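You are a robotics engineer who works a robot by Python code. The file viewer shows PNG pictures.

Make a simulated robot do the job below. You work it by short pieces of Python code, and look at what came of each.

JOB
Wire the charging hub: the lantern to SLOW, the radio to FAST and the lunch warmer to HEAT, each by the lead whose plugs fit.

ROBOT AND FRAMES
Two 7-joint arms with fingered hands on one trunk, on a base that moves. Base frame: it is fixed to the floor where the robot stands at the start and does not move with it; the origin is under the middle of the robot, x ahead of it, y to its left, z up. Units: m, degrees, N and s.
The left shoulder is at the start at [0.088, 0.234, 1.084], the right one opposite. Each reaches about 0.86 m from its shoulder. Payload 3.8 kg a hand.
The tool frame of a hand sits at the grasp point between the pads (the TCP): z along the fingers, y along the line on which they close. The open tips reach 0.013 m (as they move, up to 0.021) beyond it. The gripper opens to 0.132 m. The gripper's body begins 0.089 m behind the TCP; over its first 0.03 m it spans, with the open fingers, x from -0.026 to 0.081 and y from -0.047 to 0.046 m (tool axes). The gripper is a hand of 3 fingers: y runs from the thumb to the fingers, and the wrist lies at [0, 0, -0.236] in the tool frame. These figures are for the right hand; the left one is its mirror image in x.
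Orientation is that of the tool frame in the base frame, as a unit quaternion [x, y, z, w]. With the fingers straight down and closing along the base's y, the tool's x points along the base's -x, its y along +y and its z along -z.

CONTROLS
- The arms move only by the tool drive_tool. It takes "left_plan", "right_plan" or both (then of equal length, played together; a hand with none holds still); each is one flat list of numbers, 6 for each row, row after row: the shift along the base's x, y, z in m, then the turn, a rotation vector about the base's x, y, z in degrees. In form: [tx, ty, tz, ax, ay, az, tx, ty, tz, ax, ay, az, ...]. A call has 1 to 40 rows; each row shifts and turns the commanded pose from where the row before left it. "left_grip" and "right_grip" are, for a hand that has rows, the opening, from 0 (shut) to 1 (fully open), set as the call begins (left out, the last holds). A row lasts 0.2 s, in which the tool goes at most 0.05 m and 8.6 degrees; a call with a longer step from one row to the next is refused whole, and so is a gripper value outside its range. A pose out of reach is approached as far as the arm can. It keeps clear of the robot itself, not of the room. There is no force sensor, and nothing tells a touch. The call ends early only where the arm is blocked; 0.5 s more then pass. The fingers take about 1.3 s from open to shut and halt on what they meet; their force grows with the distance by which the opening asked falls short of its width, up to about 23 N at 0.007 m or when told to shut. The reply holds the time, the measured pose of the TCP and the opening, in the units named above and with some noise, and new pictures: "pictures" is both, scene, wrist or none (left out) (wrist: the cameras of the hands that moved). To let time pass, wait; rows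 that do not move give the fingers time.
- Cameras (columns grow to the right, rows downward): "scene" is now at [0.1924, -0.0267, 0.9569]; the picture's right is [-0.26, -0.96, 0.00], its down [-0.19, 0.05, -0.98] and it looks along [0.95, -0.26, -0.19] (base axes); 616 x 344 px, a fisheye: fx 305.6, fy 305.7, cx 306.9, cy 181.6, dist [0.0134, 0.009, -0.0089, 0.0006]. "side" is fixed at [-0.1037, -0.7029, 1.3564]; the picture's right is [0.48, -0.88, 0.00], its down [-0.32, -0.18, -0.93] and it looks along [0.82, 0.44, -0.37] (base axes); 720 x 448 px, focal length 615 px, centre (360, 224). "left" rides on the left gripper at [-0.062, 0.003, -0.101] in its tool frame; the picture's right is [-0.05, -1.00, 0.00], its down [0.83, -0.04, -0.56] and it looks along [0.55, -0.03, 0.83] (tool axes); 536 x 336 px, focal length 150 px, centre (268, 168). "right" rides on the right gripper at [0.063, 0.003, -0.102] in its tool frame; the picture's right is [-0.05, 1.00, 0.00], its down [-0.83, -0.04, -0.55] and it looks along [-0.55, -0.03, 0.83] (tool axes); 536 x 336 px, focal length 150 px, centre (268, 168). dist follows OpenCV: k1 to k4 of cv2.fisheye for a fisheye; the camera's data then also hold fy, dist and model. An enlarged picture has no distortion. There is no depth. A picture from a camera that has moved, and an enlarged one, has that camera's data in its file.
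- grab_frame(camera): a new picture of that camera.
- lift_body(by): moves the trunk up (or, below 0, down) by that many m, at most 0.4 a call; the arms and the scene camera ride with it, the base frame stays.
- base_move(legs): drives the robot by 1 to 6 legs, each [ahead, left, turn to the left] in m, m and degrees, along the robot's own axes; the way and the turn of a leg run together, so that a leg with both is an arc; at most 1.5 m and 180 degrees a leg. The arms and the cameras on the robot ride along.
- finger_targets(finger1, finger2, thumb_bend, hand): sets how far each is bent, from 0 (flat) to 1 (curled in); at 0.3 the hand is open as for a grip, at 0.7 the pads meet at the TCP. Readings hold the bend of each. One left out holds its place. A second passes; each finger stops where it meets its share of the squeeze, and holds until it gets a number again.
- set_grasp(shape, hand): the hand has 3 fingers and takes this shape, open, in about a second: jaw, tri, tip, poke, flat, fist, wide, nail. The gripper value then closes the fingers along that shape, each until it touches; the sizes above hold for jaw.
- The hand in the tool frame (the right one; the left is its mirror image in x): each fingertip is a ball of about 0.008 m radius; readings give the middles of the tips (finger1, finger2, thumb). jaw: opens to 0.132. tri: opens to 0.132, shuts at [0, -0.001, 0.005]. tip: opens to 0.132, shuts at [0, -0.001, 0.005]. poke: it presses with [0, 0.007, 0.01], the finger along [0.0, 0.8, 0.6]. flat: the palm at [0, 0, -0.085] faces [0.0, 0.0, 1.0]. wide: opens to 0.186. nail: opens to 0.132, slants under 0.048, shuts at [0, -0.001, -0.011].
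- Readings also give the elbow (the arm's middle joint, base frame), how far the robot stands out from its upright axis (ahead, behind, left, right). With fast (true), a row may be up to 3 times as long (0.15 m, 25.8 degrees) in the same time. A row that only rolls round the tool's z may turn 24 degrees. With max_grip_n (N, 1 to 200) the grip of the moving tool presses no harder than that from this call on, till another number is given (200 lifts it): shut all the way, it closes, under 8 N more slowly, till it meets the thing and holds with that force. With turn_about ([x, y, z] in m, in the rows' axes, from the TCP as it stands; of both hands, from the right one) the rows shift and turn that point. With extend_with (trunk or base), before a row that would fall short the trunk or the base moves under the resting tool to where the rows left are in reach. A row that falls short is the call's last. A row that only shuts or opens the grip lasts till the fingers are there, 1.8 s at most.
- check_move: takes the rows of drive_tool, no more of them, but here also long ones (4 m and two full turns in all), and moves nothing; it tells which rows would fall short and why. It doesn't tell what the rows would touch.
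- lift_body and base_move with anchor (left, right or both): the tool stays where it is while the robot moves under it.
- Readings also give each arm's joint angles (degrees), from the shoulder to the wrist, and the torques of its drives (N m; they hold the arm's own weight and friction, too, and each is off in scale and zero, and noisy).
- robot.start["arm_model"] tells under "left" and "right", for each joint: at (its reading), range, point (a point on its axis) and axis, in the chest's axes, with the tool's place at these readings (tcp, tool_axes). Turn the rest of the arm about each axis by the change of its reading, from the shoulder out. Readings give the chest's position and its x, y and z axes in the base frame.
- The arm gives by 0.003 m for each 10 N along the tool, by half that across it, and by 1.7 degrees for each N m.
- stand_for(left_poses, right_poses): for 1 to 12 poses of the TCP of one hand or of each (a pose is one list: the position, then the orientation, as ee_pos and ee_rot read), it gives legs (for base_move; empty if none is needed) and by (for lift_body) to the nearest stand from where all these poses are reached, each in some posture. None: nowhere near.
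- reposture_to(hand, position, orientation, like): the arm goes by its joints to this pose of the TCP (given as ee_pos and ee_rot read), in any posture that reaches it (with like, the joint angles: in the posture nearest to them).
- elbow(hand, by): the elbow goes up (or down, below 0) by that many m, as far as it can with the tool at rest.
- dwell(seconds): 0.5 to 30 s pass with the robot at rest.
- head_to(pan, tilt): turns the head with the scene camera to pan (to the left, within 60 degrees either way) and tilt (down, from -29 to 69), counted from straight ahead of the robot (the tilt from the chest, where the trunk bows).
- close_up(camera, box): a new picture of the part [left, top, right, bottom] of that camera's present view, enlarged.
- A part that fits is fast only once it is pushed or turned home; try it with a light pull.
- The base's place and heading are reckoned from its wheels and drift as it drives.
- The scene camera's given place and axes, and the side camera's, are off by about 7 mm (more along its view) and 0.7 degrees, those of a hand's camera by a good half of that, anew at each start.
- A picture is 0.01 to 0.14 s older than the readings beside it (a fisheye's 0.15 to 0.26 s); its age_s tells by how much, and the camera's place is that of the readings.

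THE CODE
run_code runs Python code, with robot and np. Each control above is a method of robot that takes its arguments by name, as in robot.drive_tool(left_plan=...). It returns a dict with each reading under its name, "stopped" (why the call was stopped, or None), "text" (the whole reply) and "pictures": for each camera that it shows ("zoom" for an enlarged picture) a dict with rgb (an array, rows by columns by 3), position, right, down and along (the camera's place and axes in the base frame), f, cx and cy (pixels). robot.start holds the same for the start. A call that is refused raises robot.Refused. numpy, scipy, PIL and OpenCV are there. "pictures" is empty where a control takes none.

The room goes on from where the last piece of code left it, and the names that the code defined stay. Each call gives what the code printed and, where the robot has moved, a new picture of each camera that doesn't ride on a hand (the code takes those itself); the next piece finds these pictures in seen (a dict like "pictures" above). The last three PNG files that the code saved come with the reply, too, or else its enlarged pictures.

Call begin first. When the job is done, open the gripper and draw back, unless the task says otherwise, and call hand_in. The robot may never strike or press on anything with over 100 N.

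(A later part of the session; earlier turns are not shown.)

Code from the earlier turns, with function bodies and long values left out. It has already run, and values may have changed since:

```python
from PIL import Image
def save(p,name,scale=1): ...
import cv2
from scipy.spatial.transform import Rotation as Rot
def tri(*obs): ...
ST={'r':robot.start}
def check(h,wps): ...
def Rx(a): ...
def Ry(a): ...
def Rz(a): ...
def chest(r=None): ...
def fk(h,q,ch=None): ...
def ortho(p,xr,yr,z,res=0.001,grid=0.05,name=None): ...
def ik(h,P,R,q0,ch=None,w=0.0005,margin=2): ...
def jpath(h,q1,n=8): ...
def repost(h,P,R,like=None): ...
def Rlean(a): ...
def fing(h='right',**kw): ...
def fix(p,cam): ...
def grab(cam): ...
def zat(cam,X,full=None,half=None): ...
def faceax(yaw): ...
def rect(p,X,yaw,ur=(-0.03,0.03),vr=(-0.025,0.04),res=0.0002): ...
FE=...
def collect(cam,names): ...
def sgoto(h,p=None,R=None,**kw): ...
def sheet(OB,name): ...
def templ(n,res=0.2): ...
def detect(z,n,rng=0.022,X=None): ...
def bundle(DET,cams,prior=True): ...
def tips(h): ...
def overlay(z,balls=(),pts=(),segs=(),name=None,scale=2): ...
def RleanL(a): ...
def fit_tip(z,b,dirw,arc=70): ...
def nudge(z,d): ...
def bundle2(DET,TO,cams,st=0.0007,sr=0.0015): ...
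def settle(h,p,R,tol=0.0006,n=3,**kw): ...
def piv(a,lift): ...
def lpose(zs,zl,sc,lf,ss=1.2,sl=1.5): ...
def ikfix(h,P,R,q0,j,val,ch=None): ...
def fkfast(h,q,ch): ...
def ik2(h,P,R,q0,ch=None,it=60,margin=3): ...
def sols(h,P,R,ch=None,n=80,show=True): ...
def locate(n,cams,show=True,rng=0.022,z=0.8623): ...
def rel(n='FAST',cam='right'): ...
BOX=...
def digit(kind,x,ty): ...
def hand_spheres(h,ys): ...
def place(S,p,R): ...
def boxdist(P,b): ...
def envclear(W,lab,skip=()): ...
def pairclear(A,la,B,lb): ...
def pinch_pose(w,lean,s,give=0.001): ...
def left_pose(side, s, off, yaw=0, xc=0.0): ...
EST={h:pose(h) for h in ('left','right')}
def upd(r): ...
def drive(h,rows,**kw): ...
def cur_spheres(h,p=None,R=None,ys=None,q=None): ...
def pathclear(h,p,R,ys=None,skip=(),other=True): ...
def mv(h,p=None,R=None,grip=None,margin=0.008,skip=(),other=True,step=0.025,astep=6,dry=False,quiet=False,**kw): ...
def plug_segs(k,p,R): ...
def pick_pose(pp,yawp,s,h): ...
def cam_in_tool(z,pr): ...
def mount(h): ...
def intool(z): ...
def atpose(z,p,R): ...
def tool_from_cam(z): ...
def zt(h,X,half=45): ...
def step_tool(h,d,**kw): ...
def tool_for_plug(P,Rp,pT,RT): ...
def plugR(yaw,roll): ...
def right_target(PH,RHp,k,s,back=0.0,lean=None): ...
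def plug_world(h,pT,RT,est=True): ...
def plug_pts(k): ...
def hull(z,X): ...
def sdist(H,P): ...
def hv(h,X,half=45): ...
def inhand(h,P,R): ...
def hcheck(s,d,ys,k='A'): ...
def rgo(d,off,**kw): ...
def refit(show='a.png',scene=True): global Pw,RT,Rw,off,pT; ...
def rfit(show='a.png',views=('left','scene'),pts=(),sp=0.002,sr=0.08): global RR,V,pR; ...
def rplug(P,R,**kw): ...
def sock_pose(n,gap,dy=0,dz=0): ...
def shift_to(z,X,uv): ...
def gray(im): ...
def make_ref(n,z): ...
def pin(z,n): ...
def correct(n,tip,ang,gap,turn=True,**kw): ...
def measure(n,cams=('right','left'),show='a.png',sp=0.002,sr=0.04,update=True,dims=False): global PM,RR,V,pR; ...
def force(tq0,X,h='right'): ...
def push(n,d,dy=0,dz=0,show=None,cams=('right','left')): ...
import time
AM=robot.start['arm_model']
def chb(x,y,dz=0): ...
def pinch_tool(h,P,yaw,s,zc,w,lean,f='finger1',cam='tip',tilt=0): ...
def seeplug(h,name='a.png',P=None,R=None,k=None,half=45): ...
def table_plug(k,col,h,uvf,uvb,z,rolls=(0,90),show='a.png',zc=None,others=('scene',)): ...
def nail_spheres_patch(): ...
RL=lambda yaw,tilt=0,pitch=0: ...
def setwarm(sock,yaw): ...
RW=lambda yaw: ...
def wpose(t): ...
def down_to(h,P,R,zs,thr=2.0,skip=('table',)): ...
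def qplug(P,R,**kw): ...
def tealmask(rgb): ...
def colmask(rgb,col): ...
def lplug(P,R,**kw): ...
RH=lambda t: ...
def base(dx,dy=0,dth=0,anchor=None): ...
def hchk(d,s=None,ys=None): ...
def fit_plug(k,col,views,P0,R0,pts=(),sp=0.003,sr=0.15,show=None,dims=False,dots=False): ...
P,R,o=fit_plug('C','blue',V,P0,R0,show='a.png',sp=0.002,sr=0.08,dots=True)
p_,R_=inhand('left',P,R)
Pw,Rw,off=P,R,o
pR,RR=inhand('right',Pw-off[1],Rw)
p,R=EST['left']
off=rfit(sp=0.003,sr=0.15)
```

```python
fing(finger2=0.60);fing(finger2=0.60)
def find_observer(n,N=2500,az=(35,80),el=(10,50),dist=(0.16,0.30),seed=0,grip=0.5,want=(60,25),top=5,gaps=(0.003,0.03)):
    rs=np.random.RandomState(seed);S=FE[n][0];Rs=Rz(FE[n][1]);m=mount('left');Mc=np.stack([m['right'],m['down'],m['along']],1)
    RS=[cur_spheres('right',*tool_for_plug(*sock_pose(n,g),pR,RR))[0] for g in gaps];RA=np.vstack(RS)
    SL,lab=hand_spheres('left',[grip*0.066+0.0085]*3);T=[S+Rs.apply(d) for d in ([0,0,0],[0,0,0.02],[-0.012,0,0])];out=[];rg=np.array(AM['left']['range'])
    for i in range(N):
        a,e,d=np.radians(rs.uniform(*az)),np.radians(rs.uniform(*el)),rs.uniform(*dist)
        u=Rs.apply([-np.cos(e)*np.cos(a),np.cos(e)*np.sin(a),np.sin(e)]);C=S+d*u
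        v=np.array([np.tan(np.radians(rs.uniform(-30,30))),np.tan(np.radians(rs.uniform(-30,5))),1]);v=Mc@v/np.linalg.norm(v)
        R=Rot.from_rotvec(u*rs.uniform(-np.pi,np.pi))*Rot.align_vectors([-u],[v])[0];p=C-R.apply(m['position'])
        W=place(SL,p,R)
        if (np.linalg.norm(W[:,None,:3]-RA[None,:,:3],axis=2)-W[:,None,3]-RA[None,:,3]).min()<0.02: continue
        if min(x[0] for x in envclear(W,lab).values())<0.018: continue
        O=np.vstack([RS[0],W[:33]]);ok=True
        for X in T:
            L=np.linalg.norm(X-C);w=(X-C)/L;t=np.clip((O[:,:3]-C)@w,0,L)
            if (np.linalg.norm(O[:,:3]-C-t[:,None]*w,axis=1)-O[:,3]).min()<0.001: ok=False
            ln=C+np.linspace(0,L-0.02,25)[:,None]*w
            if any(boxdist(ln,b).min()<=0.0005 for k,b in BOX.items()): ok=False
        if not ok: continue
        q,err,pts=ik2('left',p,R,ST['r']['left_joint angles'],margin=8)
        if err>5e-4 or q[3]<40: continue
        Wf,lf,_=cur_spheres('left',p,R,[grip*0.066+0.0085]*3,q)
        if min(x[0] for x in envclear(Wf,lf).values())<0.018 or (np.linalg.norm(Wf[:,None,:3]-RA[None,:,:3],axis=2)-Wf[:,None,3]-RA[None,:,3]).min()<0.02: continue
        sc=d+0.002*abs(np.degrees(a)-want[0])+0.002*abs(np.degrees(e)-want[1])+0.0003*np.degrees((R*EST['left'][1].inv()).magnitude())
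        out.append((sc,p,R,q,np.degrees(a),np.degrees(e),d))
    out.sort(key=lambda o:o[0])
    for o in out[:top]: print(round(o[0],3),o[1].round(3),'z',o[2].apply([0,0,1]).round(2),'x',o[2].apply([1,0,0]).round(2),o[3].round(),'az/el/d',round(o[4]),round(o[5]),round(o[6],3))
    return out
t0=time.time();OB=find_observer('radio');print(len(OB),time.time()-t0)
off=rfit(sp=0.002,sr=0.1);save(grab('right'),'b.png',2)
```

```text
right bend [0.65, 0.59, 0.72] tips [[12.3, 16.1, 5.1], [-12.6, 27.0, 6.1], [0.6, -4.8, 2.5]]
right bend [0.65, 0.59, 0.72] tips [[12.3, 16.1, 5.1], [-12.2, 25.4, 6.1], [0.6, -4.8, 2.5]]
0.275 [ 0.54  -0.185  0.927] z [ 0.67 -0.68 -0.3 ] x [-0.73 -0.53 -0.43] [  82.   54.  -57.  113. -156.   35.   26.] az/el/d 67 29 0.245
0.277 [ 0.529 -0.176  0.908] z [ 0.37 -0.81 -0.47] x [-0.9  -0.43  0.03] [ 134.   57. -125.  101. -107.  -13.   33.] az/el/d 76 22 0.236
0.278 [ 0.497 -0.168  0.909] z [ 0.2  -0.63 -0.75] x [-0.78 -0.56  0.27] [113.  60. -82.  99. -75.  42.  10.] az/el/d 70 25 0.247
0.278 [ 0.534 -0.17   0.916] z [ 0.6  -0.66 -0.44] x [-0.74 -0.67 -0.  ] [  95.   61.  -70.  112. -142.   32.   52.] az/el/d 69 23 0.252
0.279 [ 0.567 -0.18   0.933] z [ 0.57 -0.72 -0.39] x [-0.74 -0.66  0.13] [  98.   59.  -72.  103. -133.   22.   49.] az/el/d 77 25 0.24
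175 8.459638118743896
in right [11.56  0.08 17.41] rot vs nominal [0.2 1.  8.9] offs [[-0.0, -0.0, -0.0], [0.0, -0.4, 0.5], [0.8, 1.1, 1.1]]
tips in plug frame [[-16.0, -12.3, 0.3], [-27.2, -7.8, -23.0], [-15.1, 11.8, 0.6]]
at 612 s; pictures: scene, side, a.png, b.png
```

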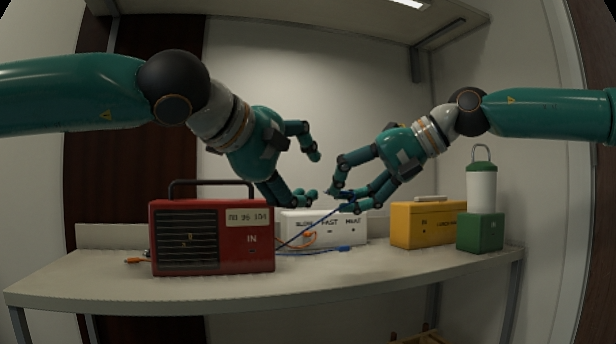

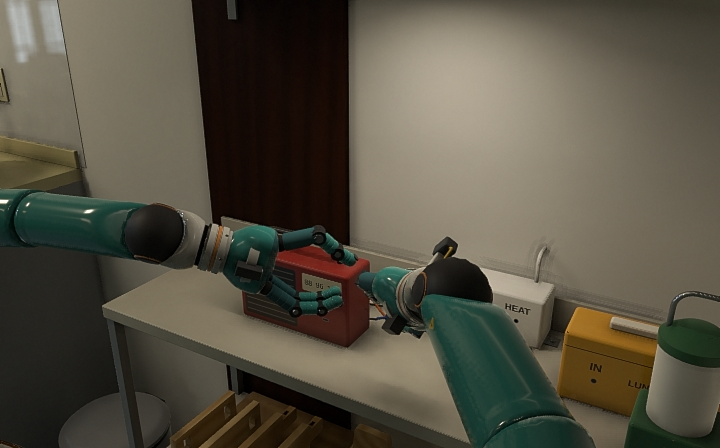

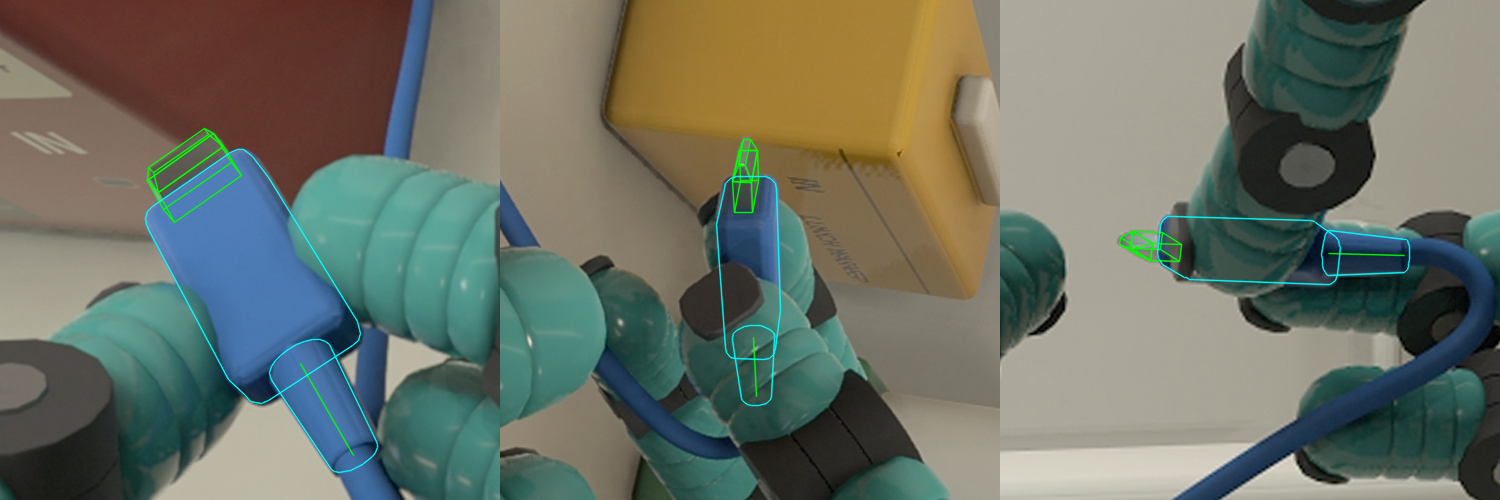

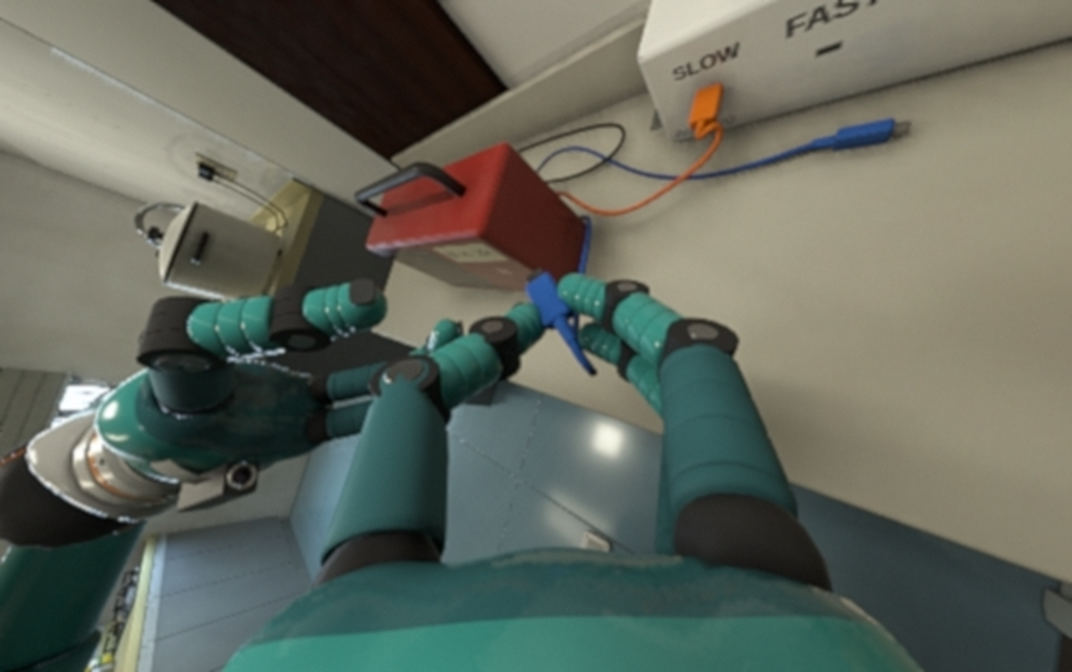

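```python
_,pO,RO=OB[3][:3]
mv('left',[0.49,-0.24,0.98],Rot.from_rotvec(0.5*(RO*EST['left'][1].inv()).as_rotvec())*EST['left'][1],grip=0.5)
mv('left',pO,RO)
rplug([0.545,-0.35,0.92],plugR(15,5),step=0.012)
r=upd(robot.elbow(hand='right',by=0.06));print(r['right_joint angles'],r['right_elbow'])
P,R=sock_pose('radio',0.04,dy=-0.015,dz=0.02);rplug(P,R,step=0.012)
upd(robot.dwell(seconds=0.5));print(ST['r']['right_elbow'])
save(grab('left'),'a.png',2);save(grab('right'),'b.png',2)
print(locate('radio',['left','right']))
```

```text
left [ 0.4887 -0.2404  0.9814] err [-1.3 -0.4  1.4] [ 0.2 -0.3 -0.3] open 0.0656 q [102, 55, -67, 118, -143, 43, 56] {}
left [ 0.5362 -0.1703  0.9141] err [ 1.7 -0.  -1.5] [0.3 0.2 0.1] open 0.0657 q [97, 62, -72, 112, -142, 32, 53] {}
right [ 0.5244 -0.3458  0.9204] err [0.1 1.1 0.3] [ 0. -0. -0.] open 0.0091 q [67, 67, -36, 130, -154, 73, 7] {}
[79.2, 75.4, -53.7, 130.3, -154.5, 67.5, 18.5] [0.2051, -0.6526, 1.0385]
right [ 0.5323 -0.2839  0.8803] err [ 0.   0.6 -0.3] [ 0.  -0.1  0.2] open 0.0091 q [94, 53, -73, 121, -164, 96, 34] {}
[0.2924, -0.5468, 1.0163]
   radio left 0.52 [-2.7  0.3] [ 0.5974 -0.2744  0.8623]
   radio right 0.9 [-2.2  0.7] [ 0.5976 -0.2769  0.8623]
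[ 0.5976 -0.2769  0.8623]
at 626 s; pictures: scene, side, a.png, b.png
```

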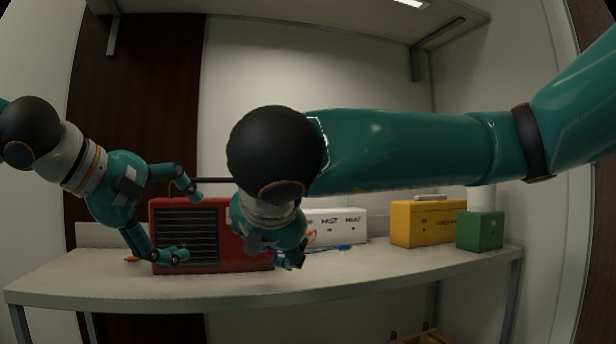

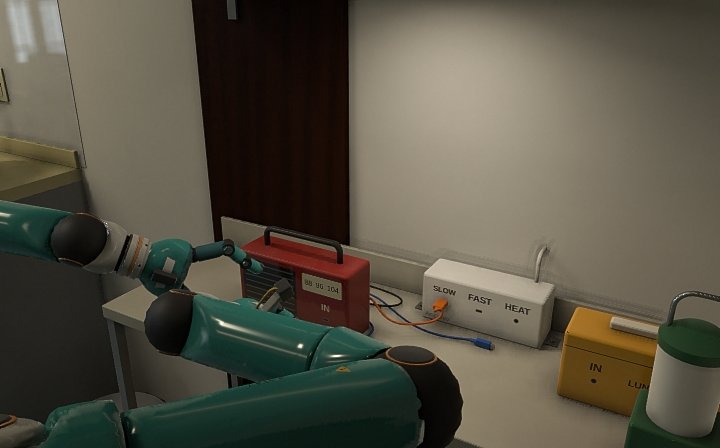

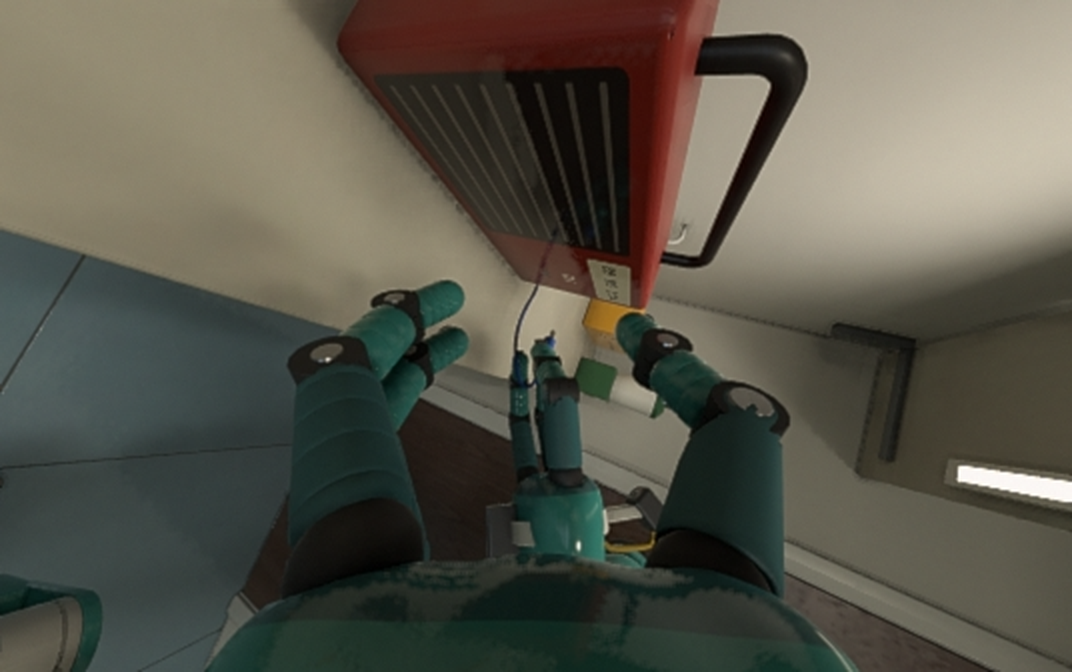

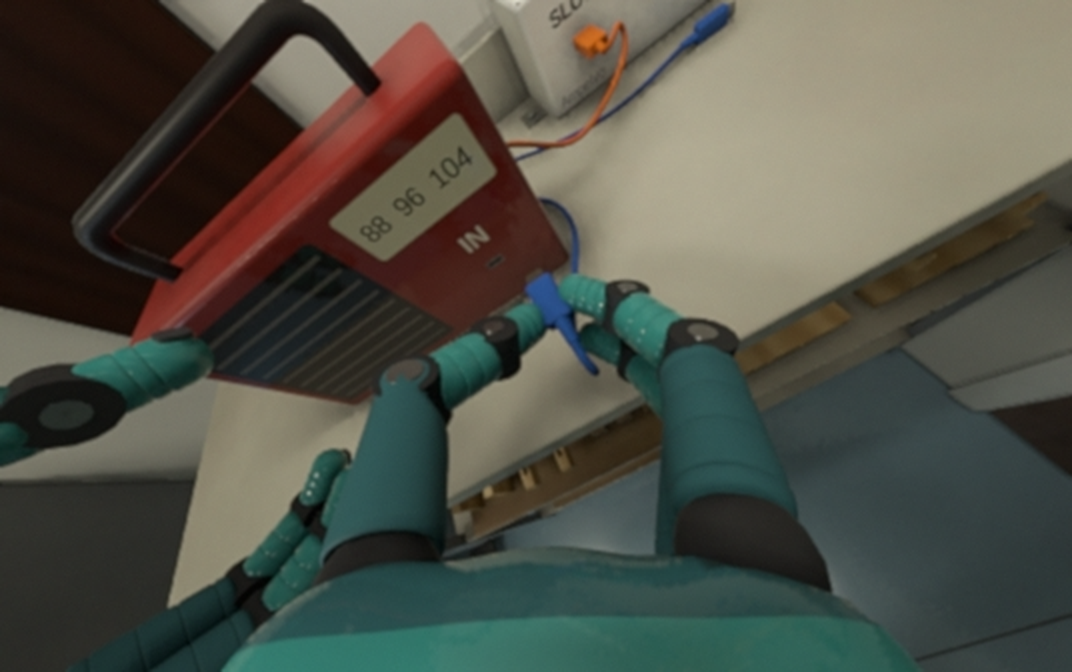

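```python
r=upd(robot.elbow(hand='right',by=0.10));print(r['right_joint angles'],r['right_elbow']);upd(robot.dwell(seconds=0.5))
S=FE['radio'][0];zr=hv('right',S+[0,0,0.01],45);zl=hv('left',S+[0,0,0.01],45)
ims=[cv2.resize(rect(z,S,FE['radio'][1],(-0.035,0.035),(-0.02,0.08)),None,fx=1.4,fy=1.4) for z in (zr,zl)]
Image.fromarray((255*(np.hstack(ims)/255.)**0.7).astype(np.uint8)).save('a.png')
ortho(atpose(grab('right'),*EST['right']),(0.57,0.70),(-0.34,-0.08),0.947,res=0.0003,grid=0.02,name='b.png')
save(zl,'c.png',1.5)
for z in (zr,zl): print(detect(z,'radio',0.012))
```

```text
[114.4, 53.7, -98.3, 120.5, -154.9, 88.6, 52.1] [0.3087, -0.5218, 1.1103]
(array([280.7561, 196.2419]), 0.9266096353530884, (np.float32(-0.002206278), np.float32(0.002575606)))
(array([238.8384, 158.2864]), 0.5232977271080017, (np.float32(-0.0031679766), np.float32(0.0021478394)))
at 635 s; pictures: scene, side, a.png, b.png, c.png
```

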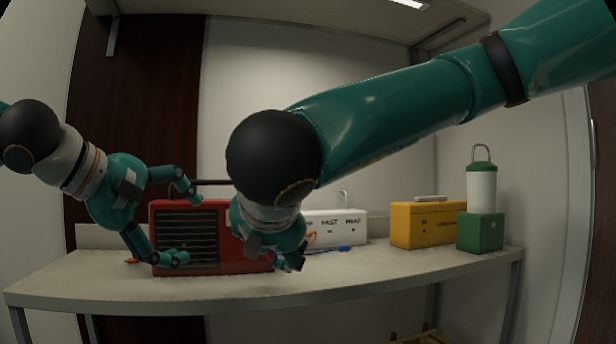

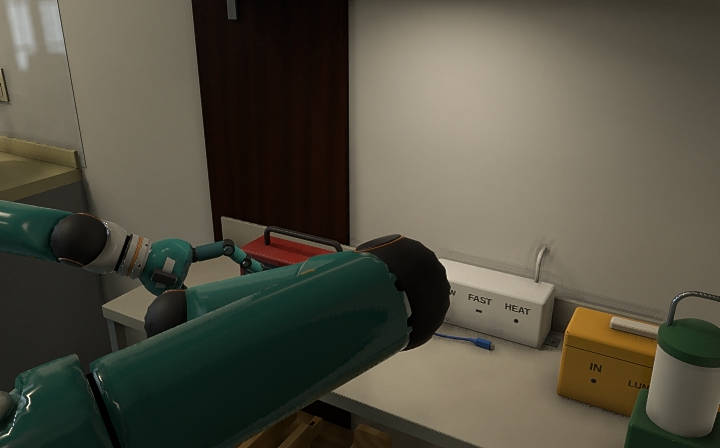

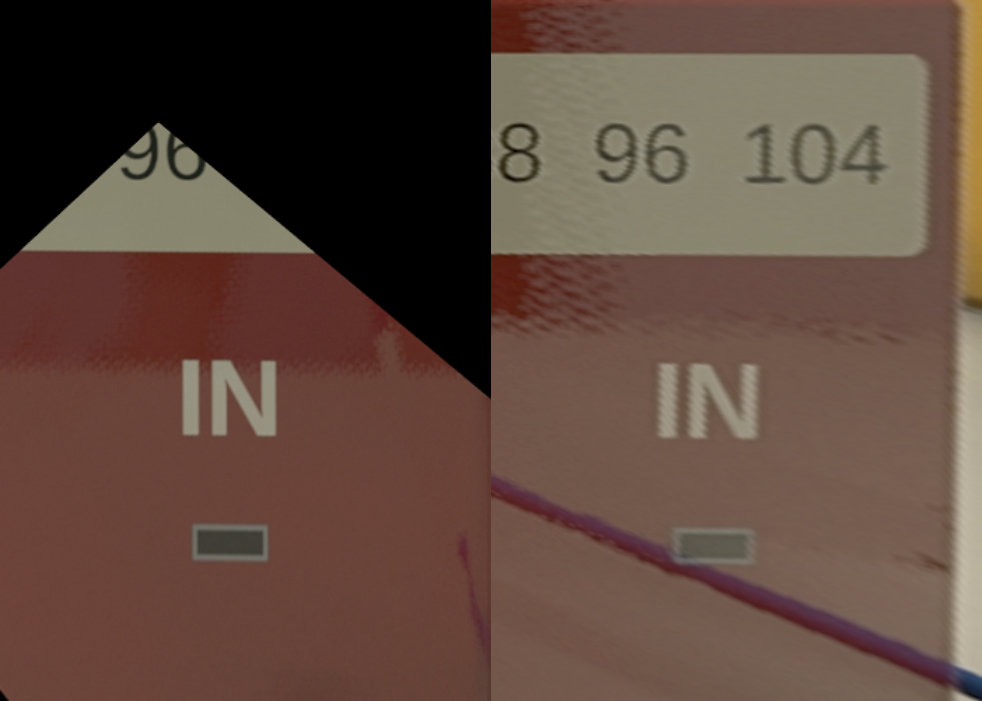

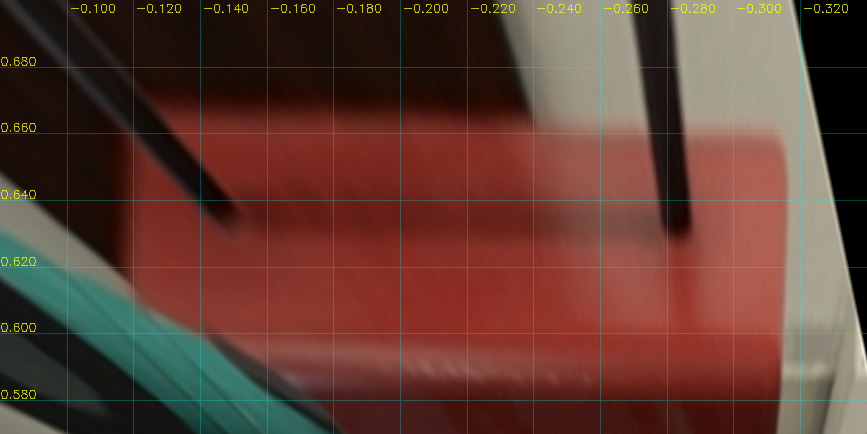

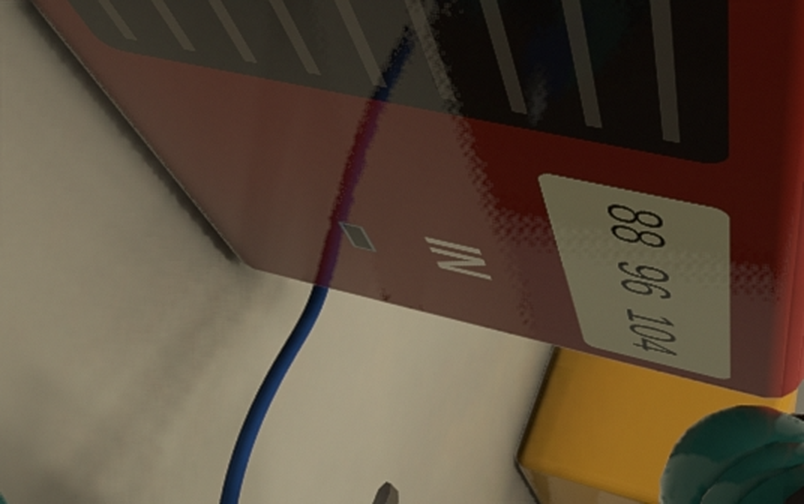

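```python
uv,s,o=detect(zr,'radio',0.012);uv2,s2,o2=detect(zl,'radio',0.012);X,e=tri((zr,*uv),(zl,*uv2));print(X,e)
FE['radio']=[X,-2.0]
make_ref('radio',hv('right',FE['radio'][0]+[0,0,0.01],45))
rplug(*sock_pose('radio',0.025,dz=0.003),step=0.008,margin=0.004)
rplug(*sock_pose('radio',0.012),step=0.006,margin=0.004);upd(robot.dwell(seconds=0.5))
tip,ang=measure('radio')
```

```text
[ 0.5985 -0.2767  0.8631] [0.0002 0.0002]
ref radio 0.9 [-0.1  0.1 -0.1]
right [ 0.5472 -0.2664  0.865 ] err [-1.   0.2 -0.5] [ 0.1 -0.   0.3] open 0.0091 q [116, 50, -99, 115, -153, 88, 53] {'table': (15, 'f2', 1.0)}
right [ 0.5597 -0.2668  0.8628] err [-1.5  0.2  0.3] [ 0.1 -0.1  0.4] open 0.0091 q [116, 49, -99, 113, -154, 86, 52] {'table': (12, 'f2', 1.0), 'radio': (23, 'th', 1.0)}
   right pin 0.95 [ 0.5 -1.2  0.5]   left pin 0.97 [-0.2 -0.2  0.4]
tip (in, left, up) mm [-12.93  -1.31   1.32] roll,pitch,yaw [ 1.8 -0.3  1.1] | in hand [11.9  0.5 16.2] turned [ 1.8 -0.3  1. ] | tq [16.43, 4.67, 5.58, -0.18, -0.69, 0.36, 0.04]
at 646 s; pictures: scene, side, a.png
```

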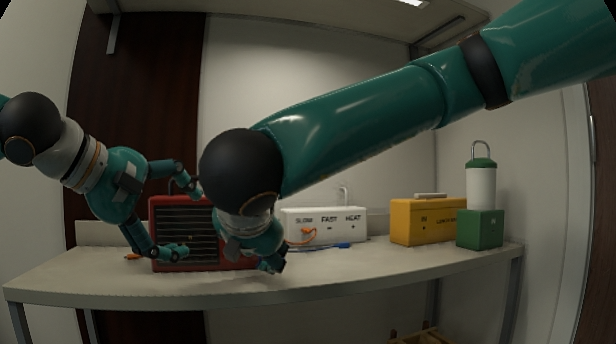

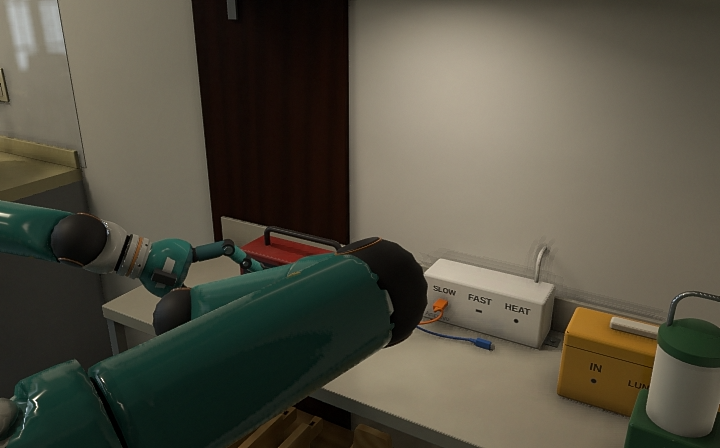

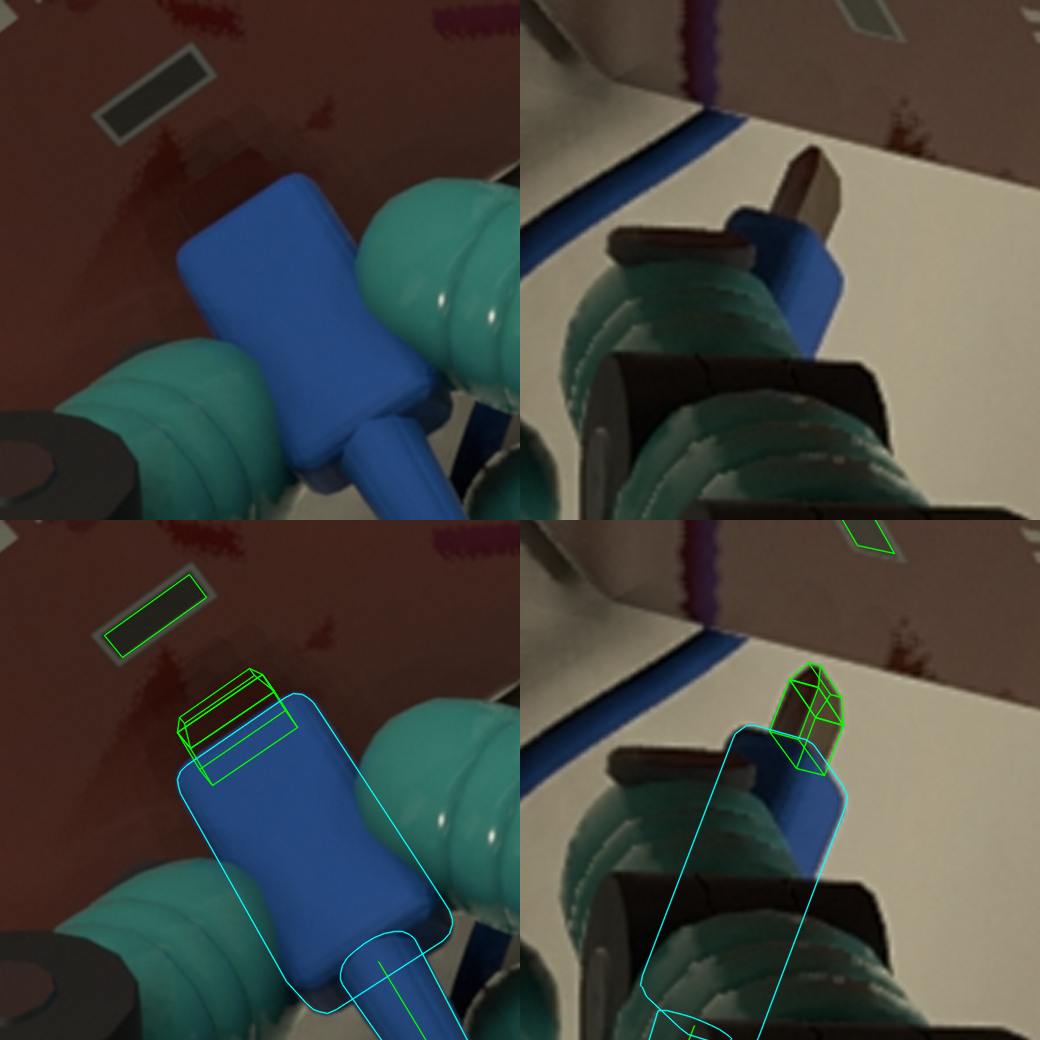

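```python
correct('radio',tip,ang,0.006);upd(robot.dwell(seconds=0.5));tip,ang=measure('radio',show='b.png')
correct('radio',tip,ang*0.7,0.0018);upd(robot.dwell(seconds=0.5));tip,ang=measure('radio')
```

```text
right pin 0.95 [ 0.2 -1.1  0.2]   left pin 0.97 [-0.2 -0.2  0.4]
tip (in, left, up) mm [-6.41 -0.53  0.55] roll,pitch,yaw [ 0.6 -0.9 -0.1] | in hand [12.4  0.5 15.5] turned [ 0.6 -0.9 -0.1] | tq [16.94, 4.64, 5.58, -0.24, -0.67, 0.39, 0.05]
   right pin 0.93 [ 0.2 -0.7  0.2]   left pin 0.97 [-0.2 -0.2  0.4]
tip (in, left, up) mm [-1.27  0.33  0.23] roll,pitch,yaw [-0.  -3.  -0.2] | in hand [12.7  0.2 15.8] turned [-0.1 -2.7 -0.1] | tq [16.81, 4.72, 5.52, -0.13, -0.66, 0.4, 0.07]
at 658 s; pictures: scene, side, b.png, a.png
```

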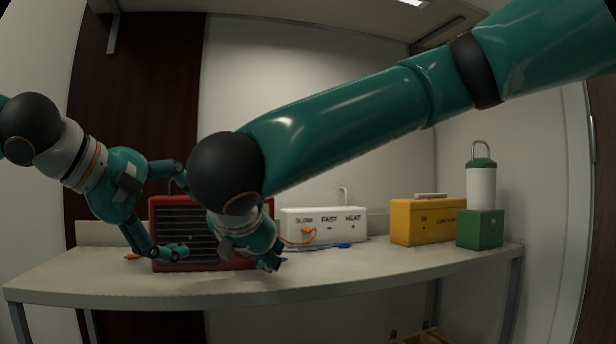

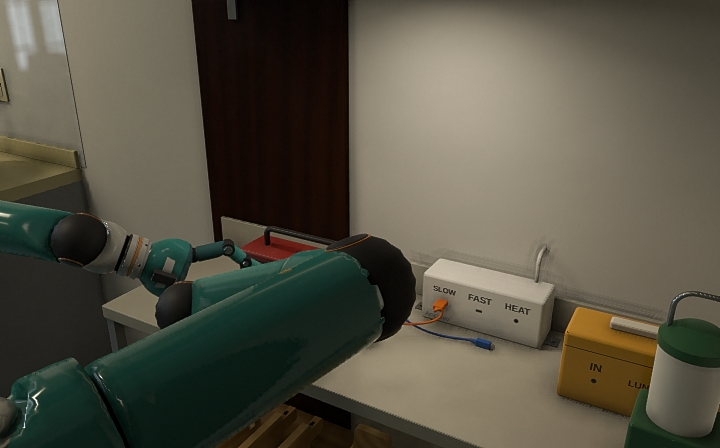

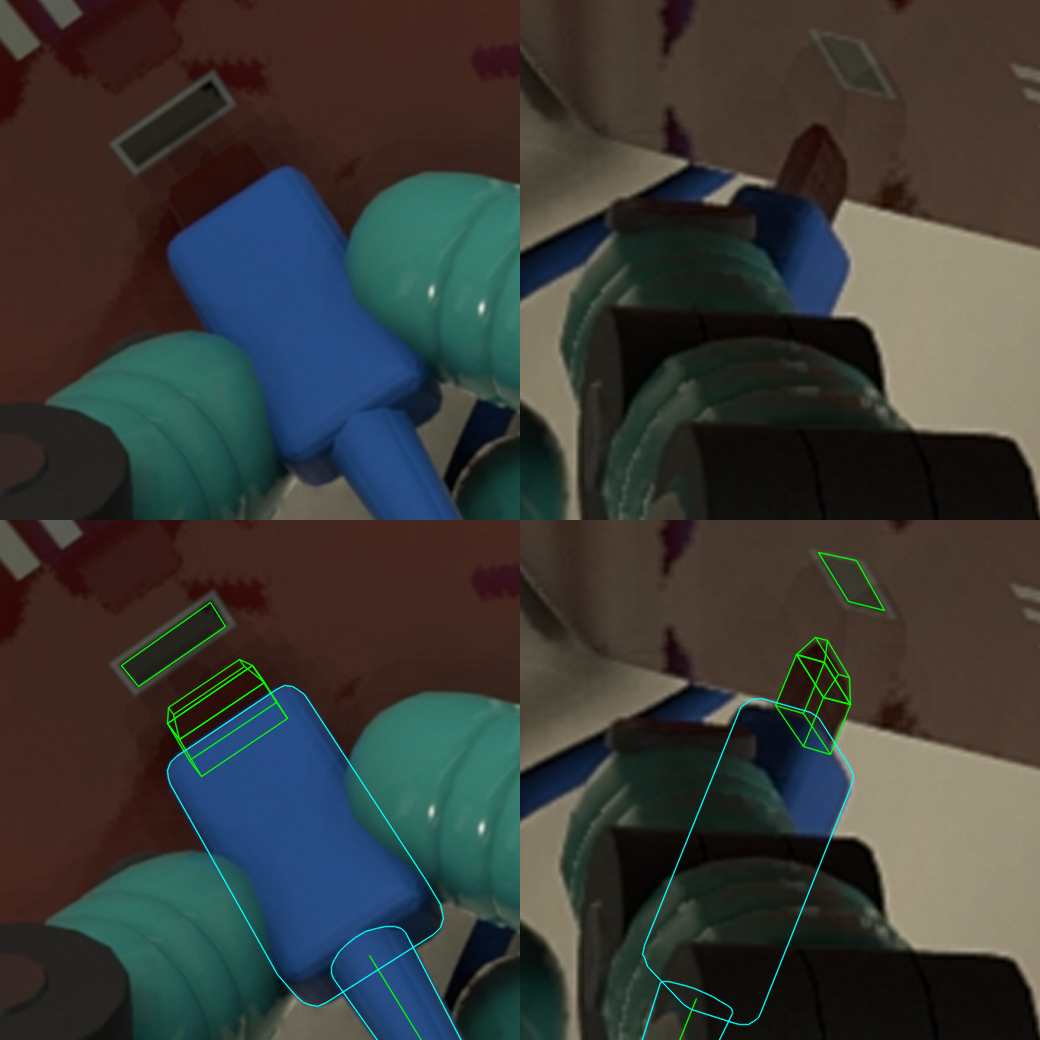

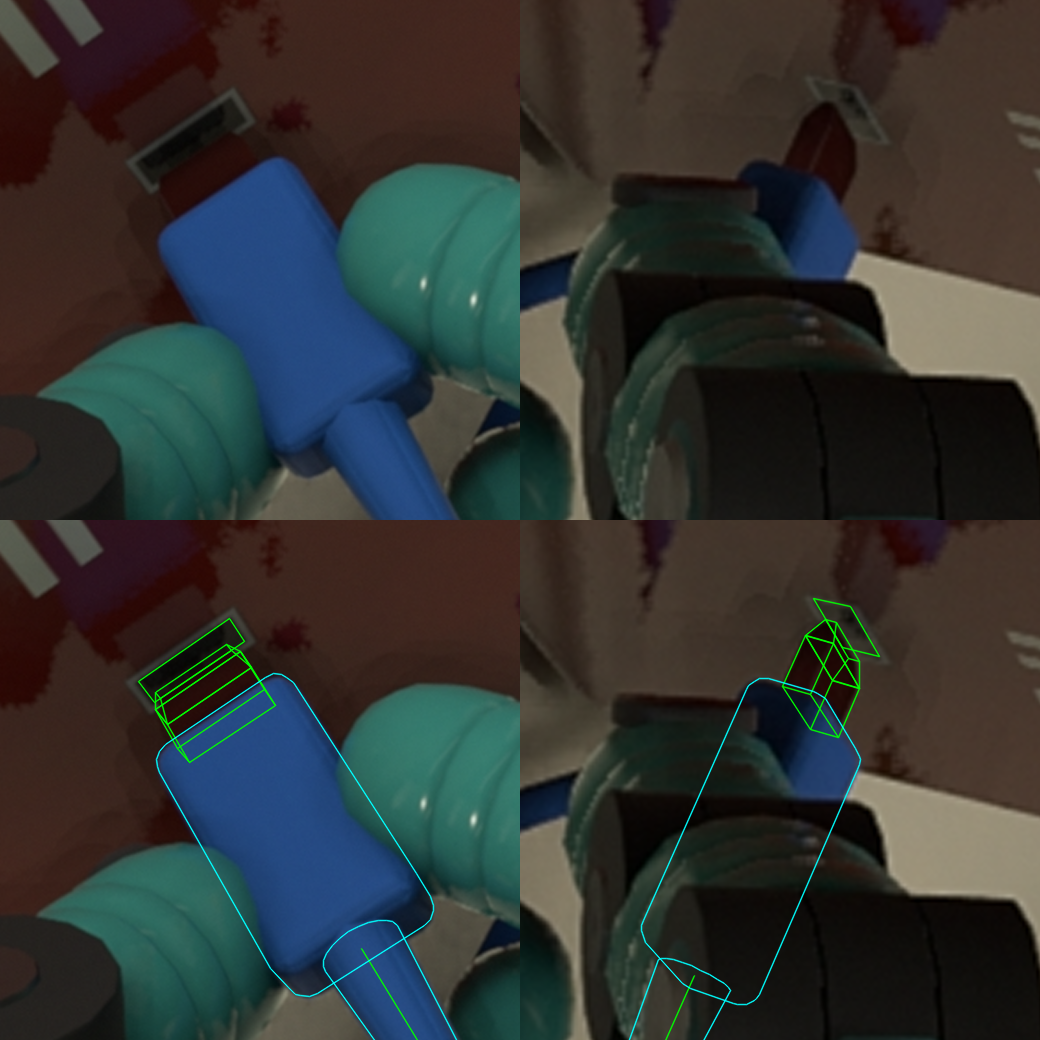

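```python
TQ0=np.array(ST['r']['right_joint torques'])
tip,ang=push('radio',0.002,-0.0003,-0.0001,show='b.png')
F=force(TQ0,FE['radio'][0])
if F[0]<2.5: tip,ang=push('radio',0.0015,0,0,show='a.png')
```

```text
right pin 0.92 [ 0.3 -0.8  0.4]   left pin 0.97 [-0.3 -0.2  0.4]
tip (in, left, up) mm [-0.01  0.04  0.42] roll,pitch,yaw [ 0.2 -4.   0.6] | in hand [12.8  0.3 15.3] turned [ 0.3 -1.   0.7] | tq [17.24, 4.98, 5.5, -0.89, -0.79, 0.45, 0.05]
   force by hand (in,left,up) N [ 2.  -0.4 -0.3] tips [[11.6, 17.1, 6.0], [0.2, -3.7, 0.3]]
   right pin 0.93 [ 0.5 -0.8  0.5]   left pin 0.97 [-0.3 -0.3  0.4]
tip (in, left, up) mm [ 1.   -0.09  0.63] roll,pitch,yaw [-0.4 -3.2  1. ] | in hand [12.9  0.6 14.7] turned [-0.6  0.8  0.5] | tq [17.67, 4.55, 5.72, -1.21, -0.98, 0.37, 0.04]
   force by hand (in,left,up) N [ 3.1  0.  -0.2] tips [[11.6, 17.1, 6.0], [0.2, -3.7, 0.3]]
at 668 s; pictures: scene, side, b.png, a.png
```

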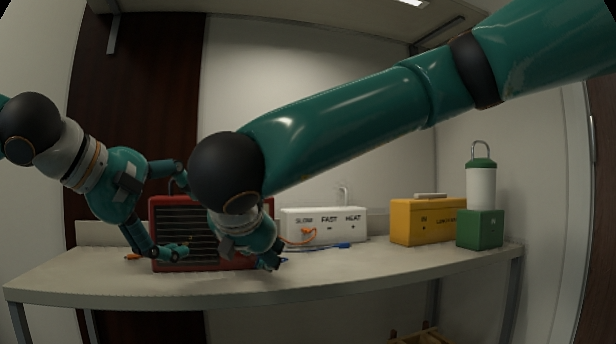

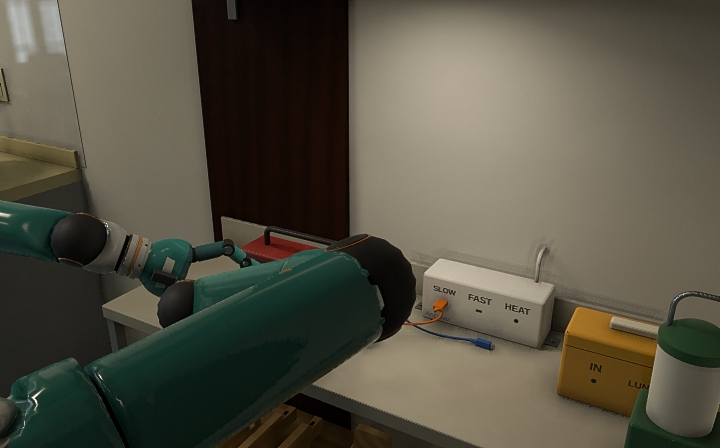

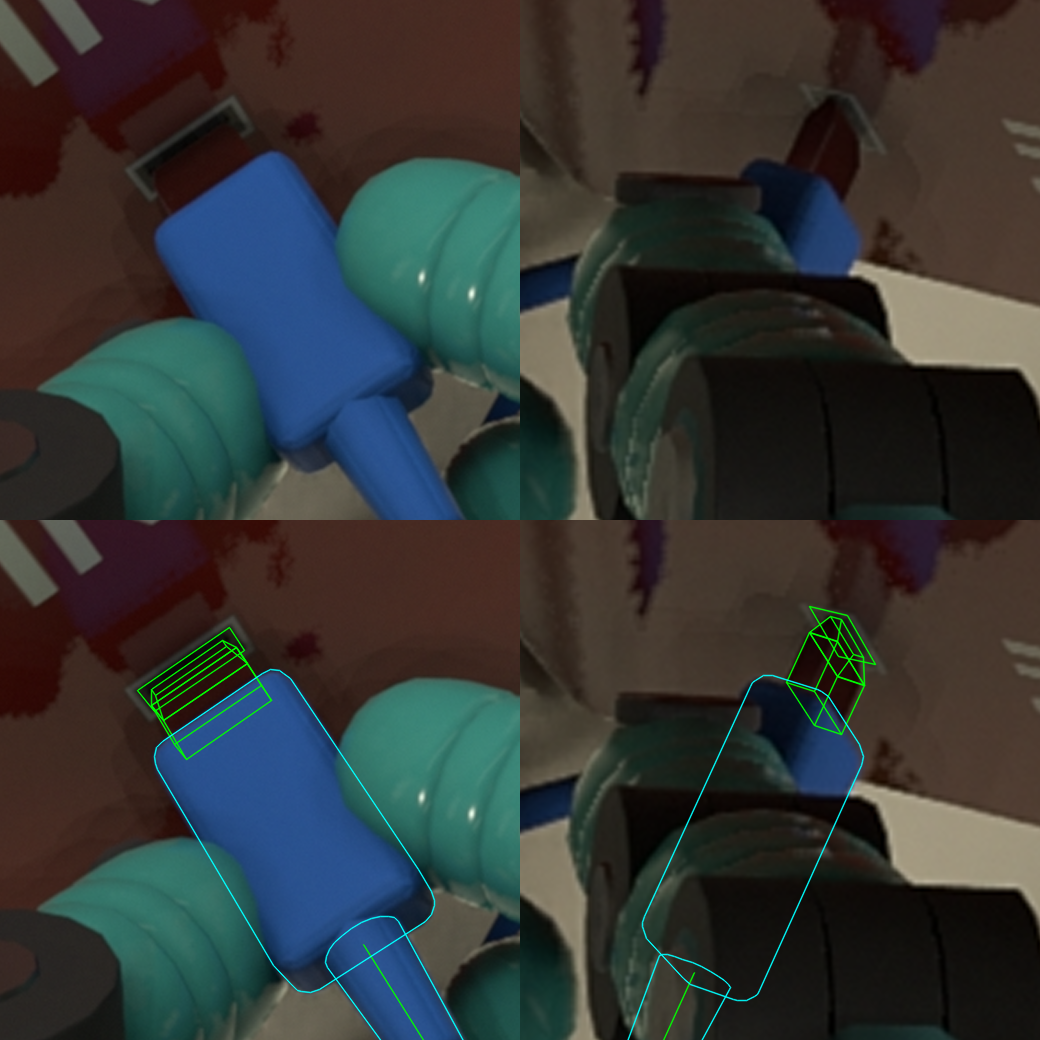

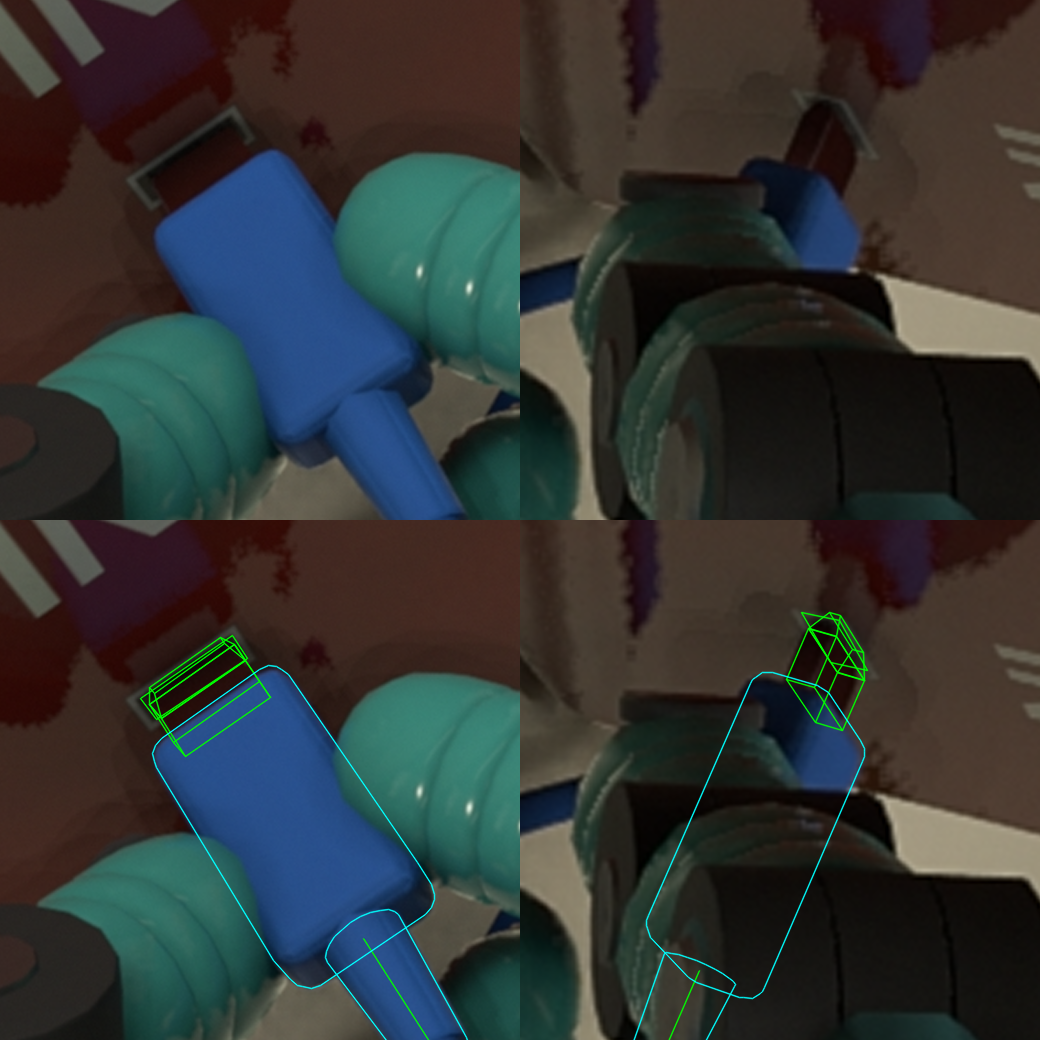

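```python
tip,ang=push('radio',0.0015,0,0,show='a.png')
for t in (40,50):
  for yy in (-0.235,):
    P=np.array([0.634,yy,0.975]);W,lab,q=cur_spheres('left',P,RH(t),[0.016]*3);B,lb,_=cur_spheres('right')
    print(t,yy,q.round(),pairclear(W,lab,B,lb)[:2],{k:(round(v[0]*1000),v[1]) for k,v in envclear(W,lab).items() if v[0]<0.03})
zl=atpose(grab('left'),*EST['left']);zr=atpose(grab('right'),*EST['right'])
save(zl,'b.png',2);save(zr,'c.png',2)
```

```text
right pin 0.92 [ 0.1 -1.2  0.1]   left pin 0.97 [-0.5 -0.3  0.5]
tip (in, left, up) mm [ 1.76 -0.34  0.61] roll,pitch,yaw [-0.5 -3.3  1.3] | in hand [12.9  0.9 14.3] turned [-0.1 -0.1  0.3] | tq [17.98, 4.93, 5.8, -1.55, -1.15, 0.37, 0.03]
   force by hand (in,left,up) N [ 4.4  0.  -0.1] tips [[11.6, 17.1, 6.0], [-0.1, -3.4, 1.2]]
40 -0.235 [ 143.   24. -110.   62.  -90.   58. -109.] [(np.float64(45.6), ('th', 'cam')), (np.float64(55.2), ('body', 'cam'))] {'radio': (7, 'th'), 'rhandle': (-4, 'th')}
50 -0.235 [ 146.   24. -117.   72. -103.   52.  -90.] [(np.float64(38.6), ('body', 'cam')), (np.float64(40.2), ('th', 'cam'))] {'radio': (5, 'th'), 'rhandle': (-7, 'th')}
at 679 s; pictures: scene, side, a.png, b.png, c.png
```

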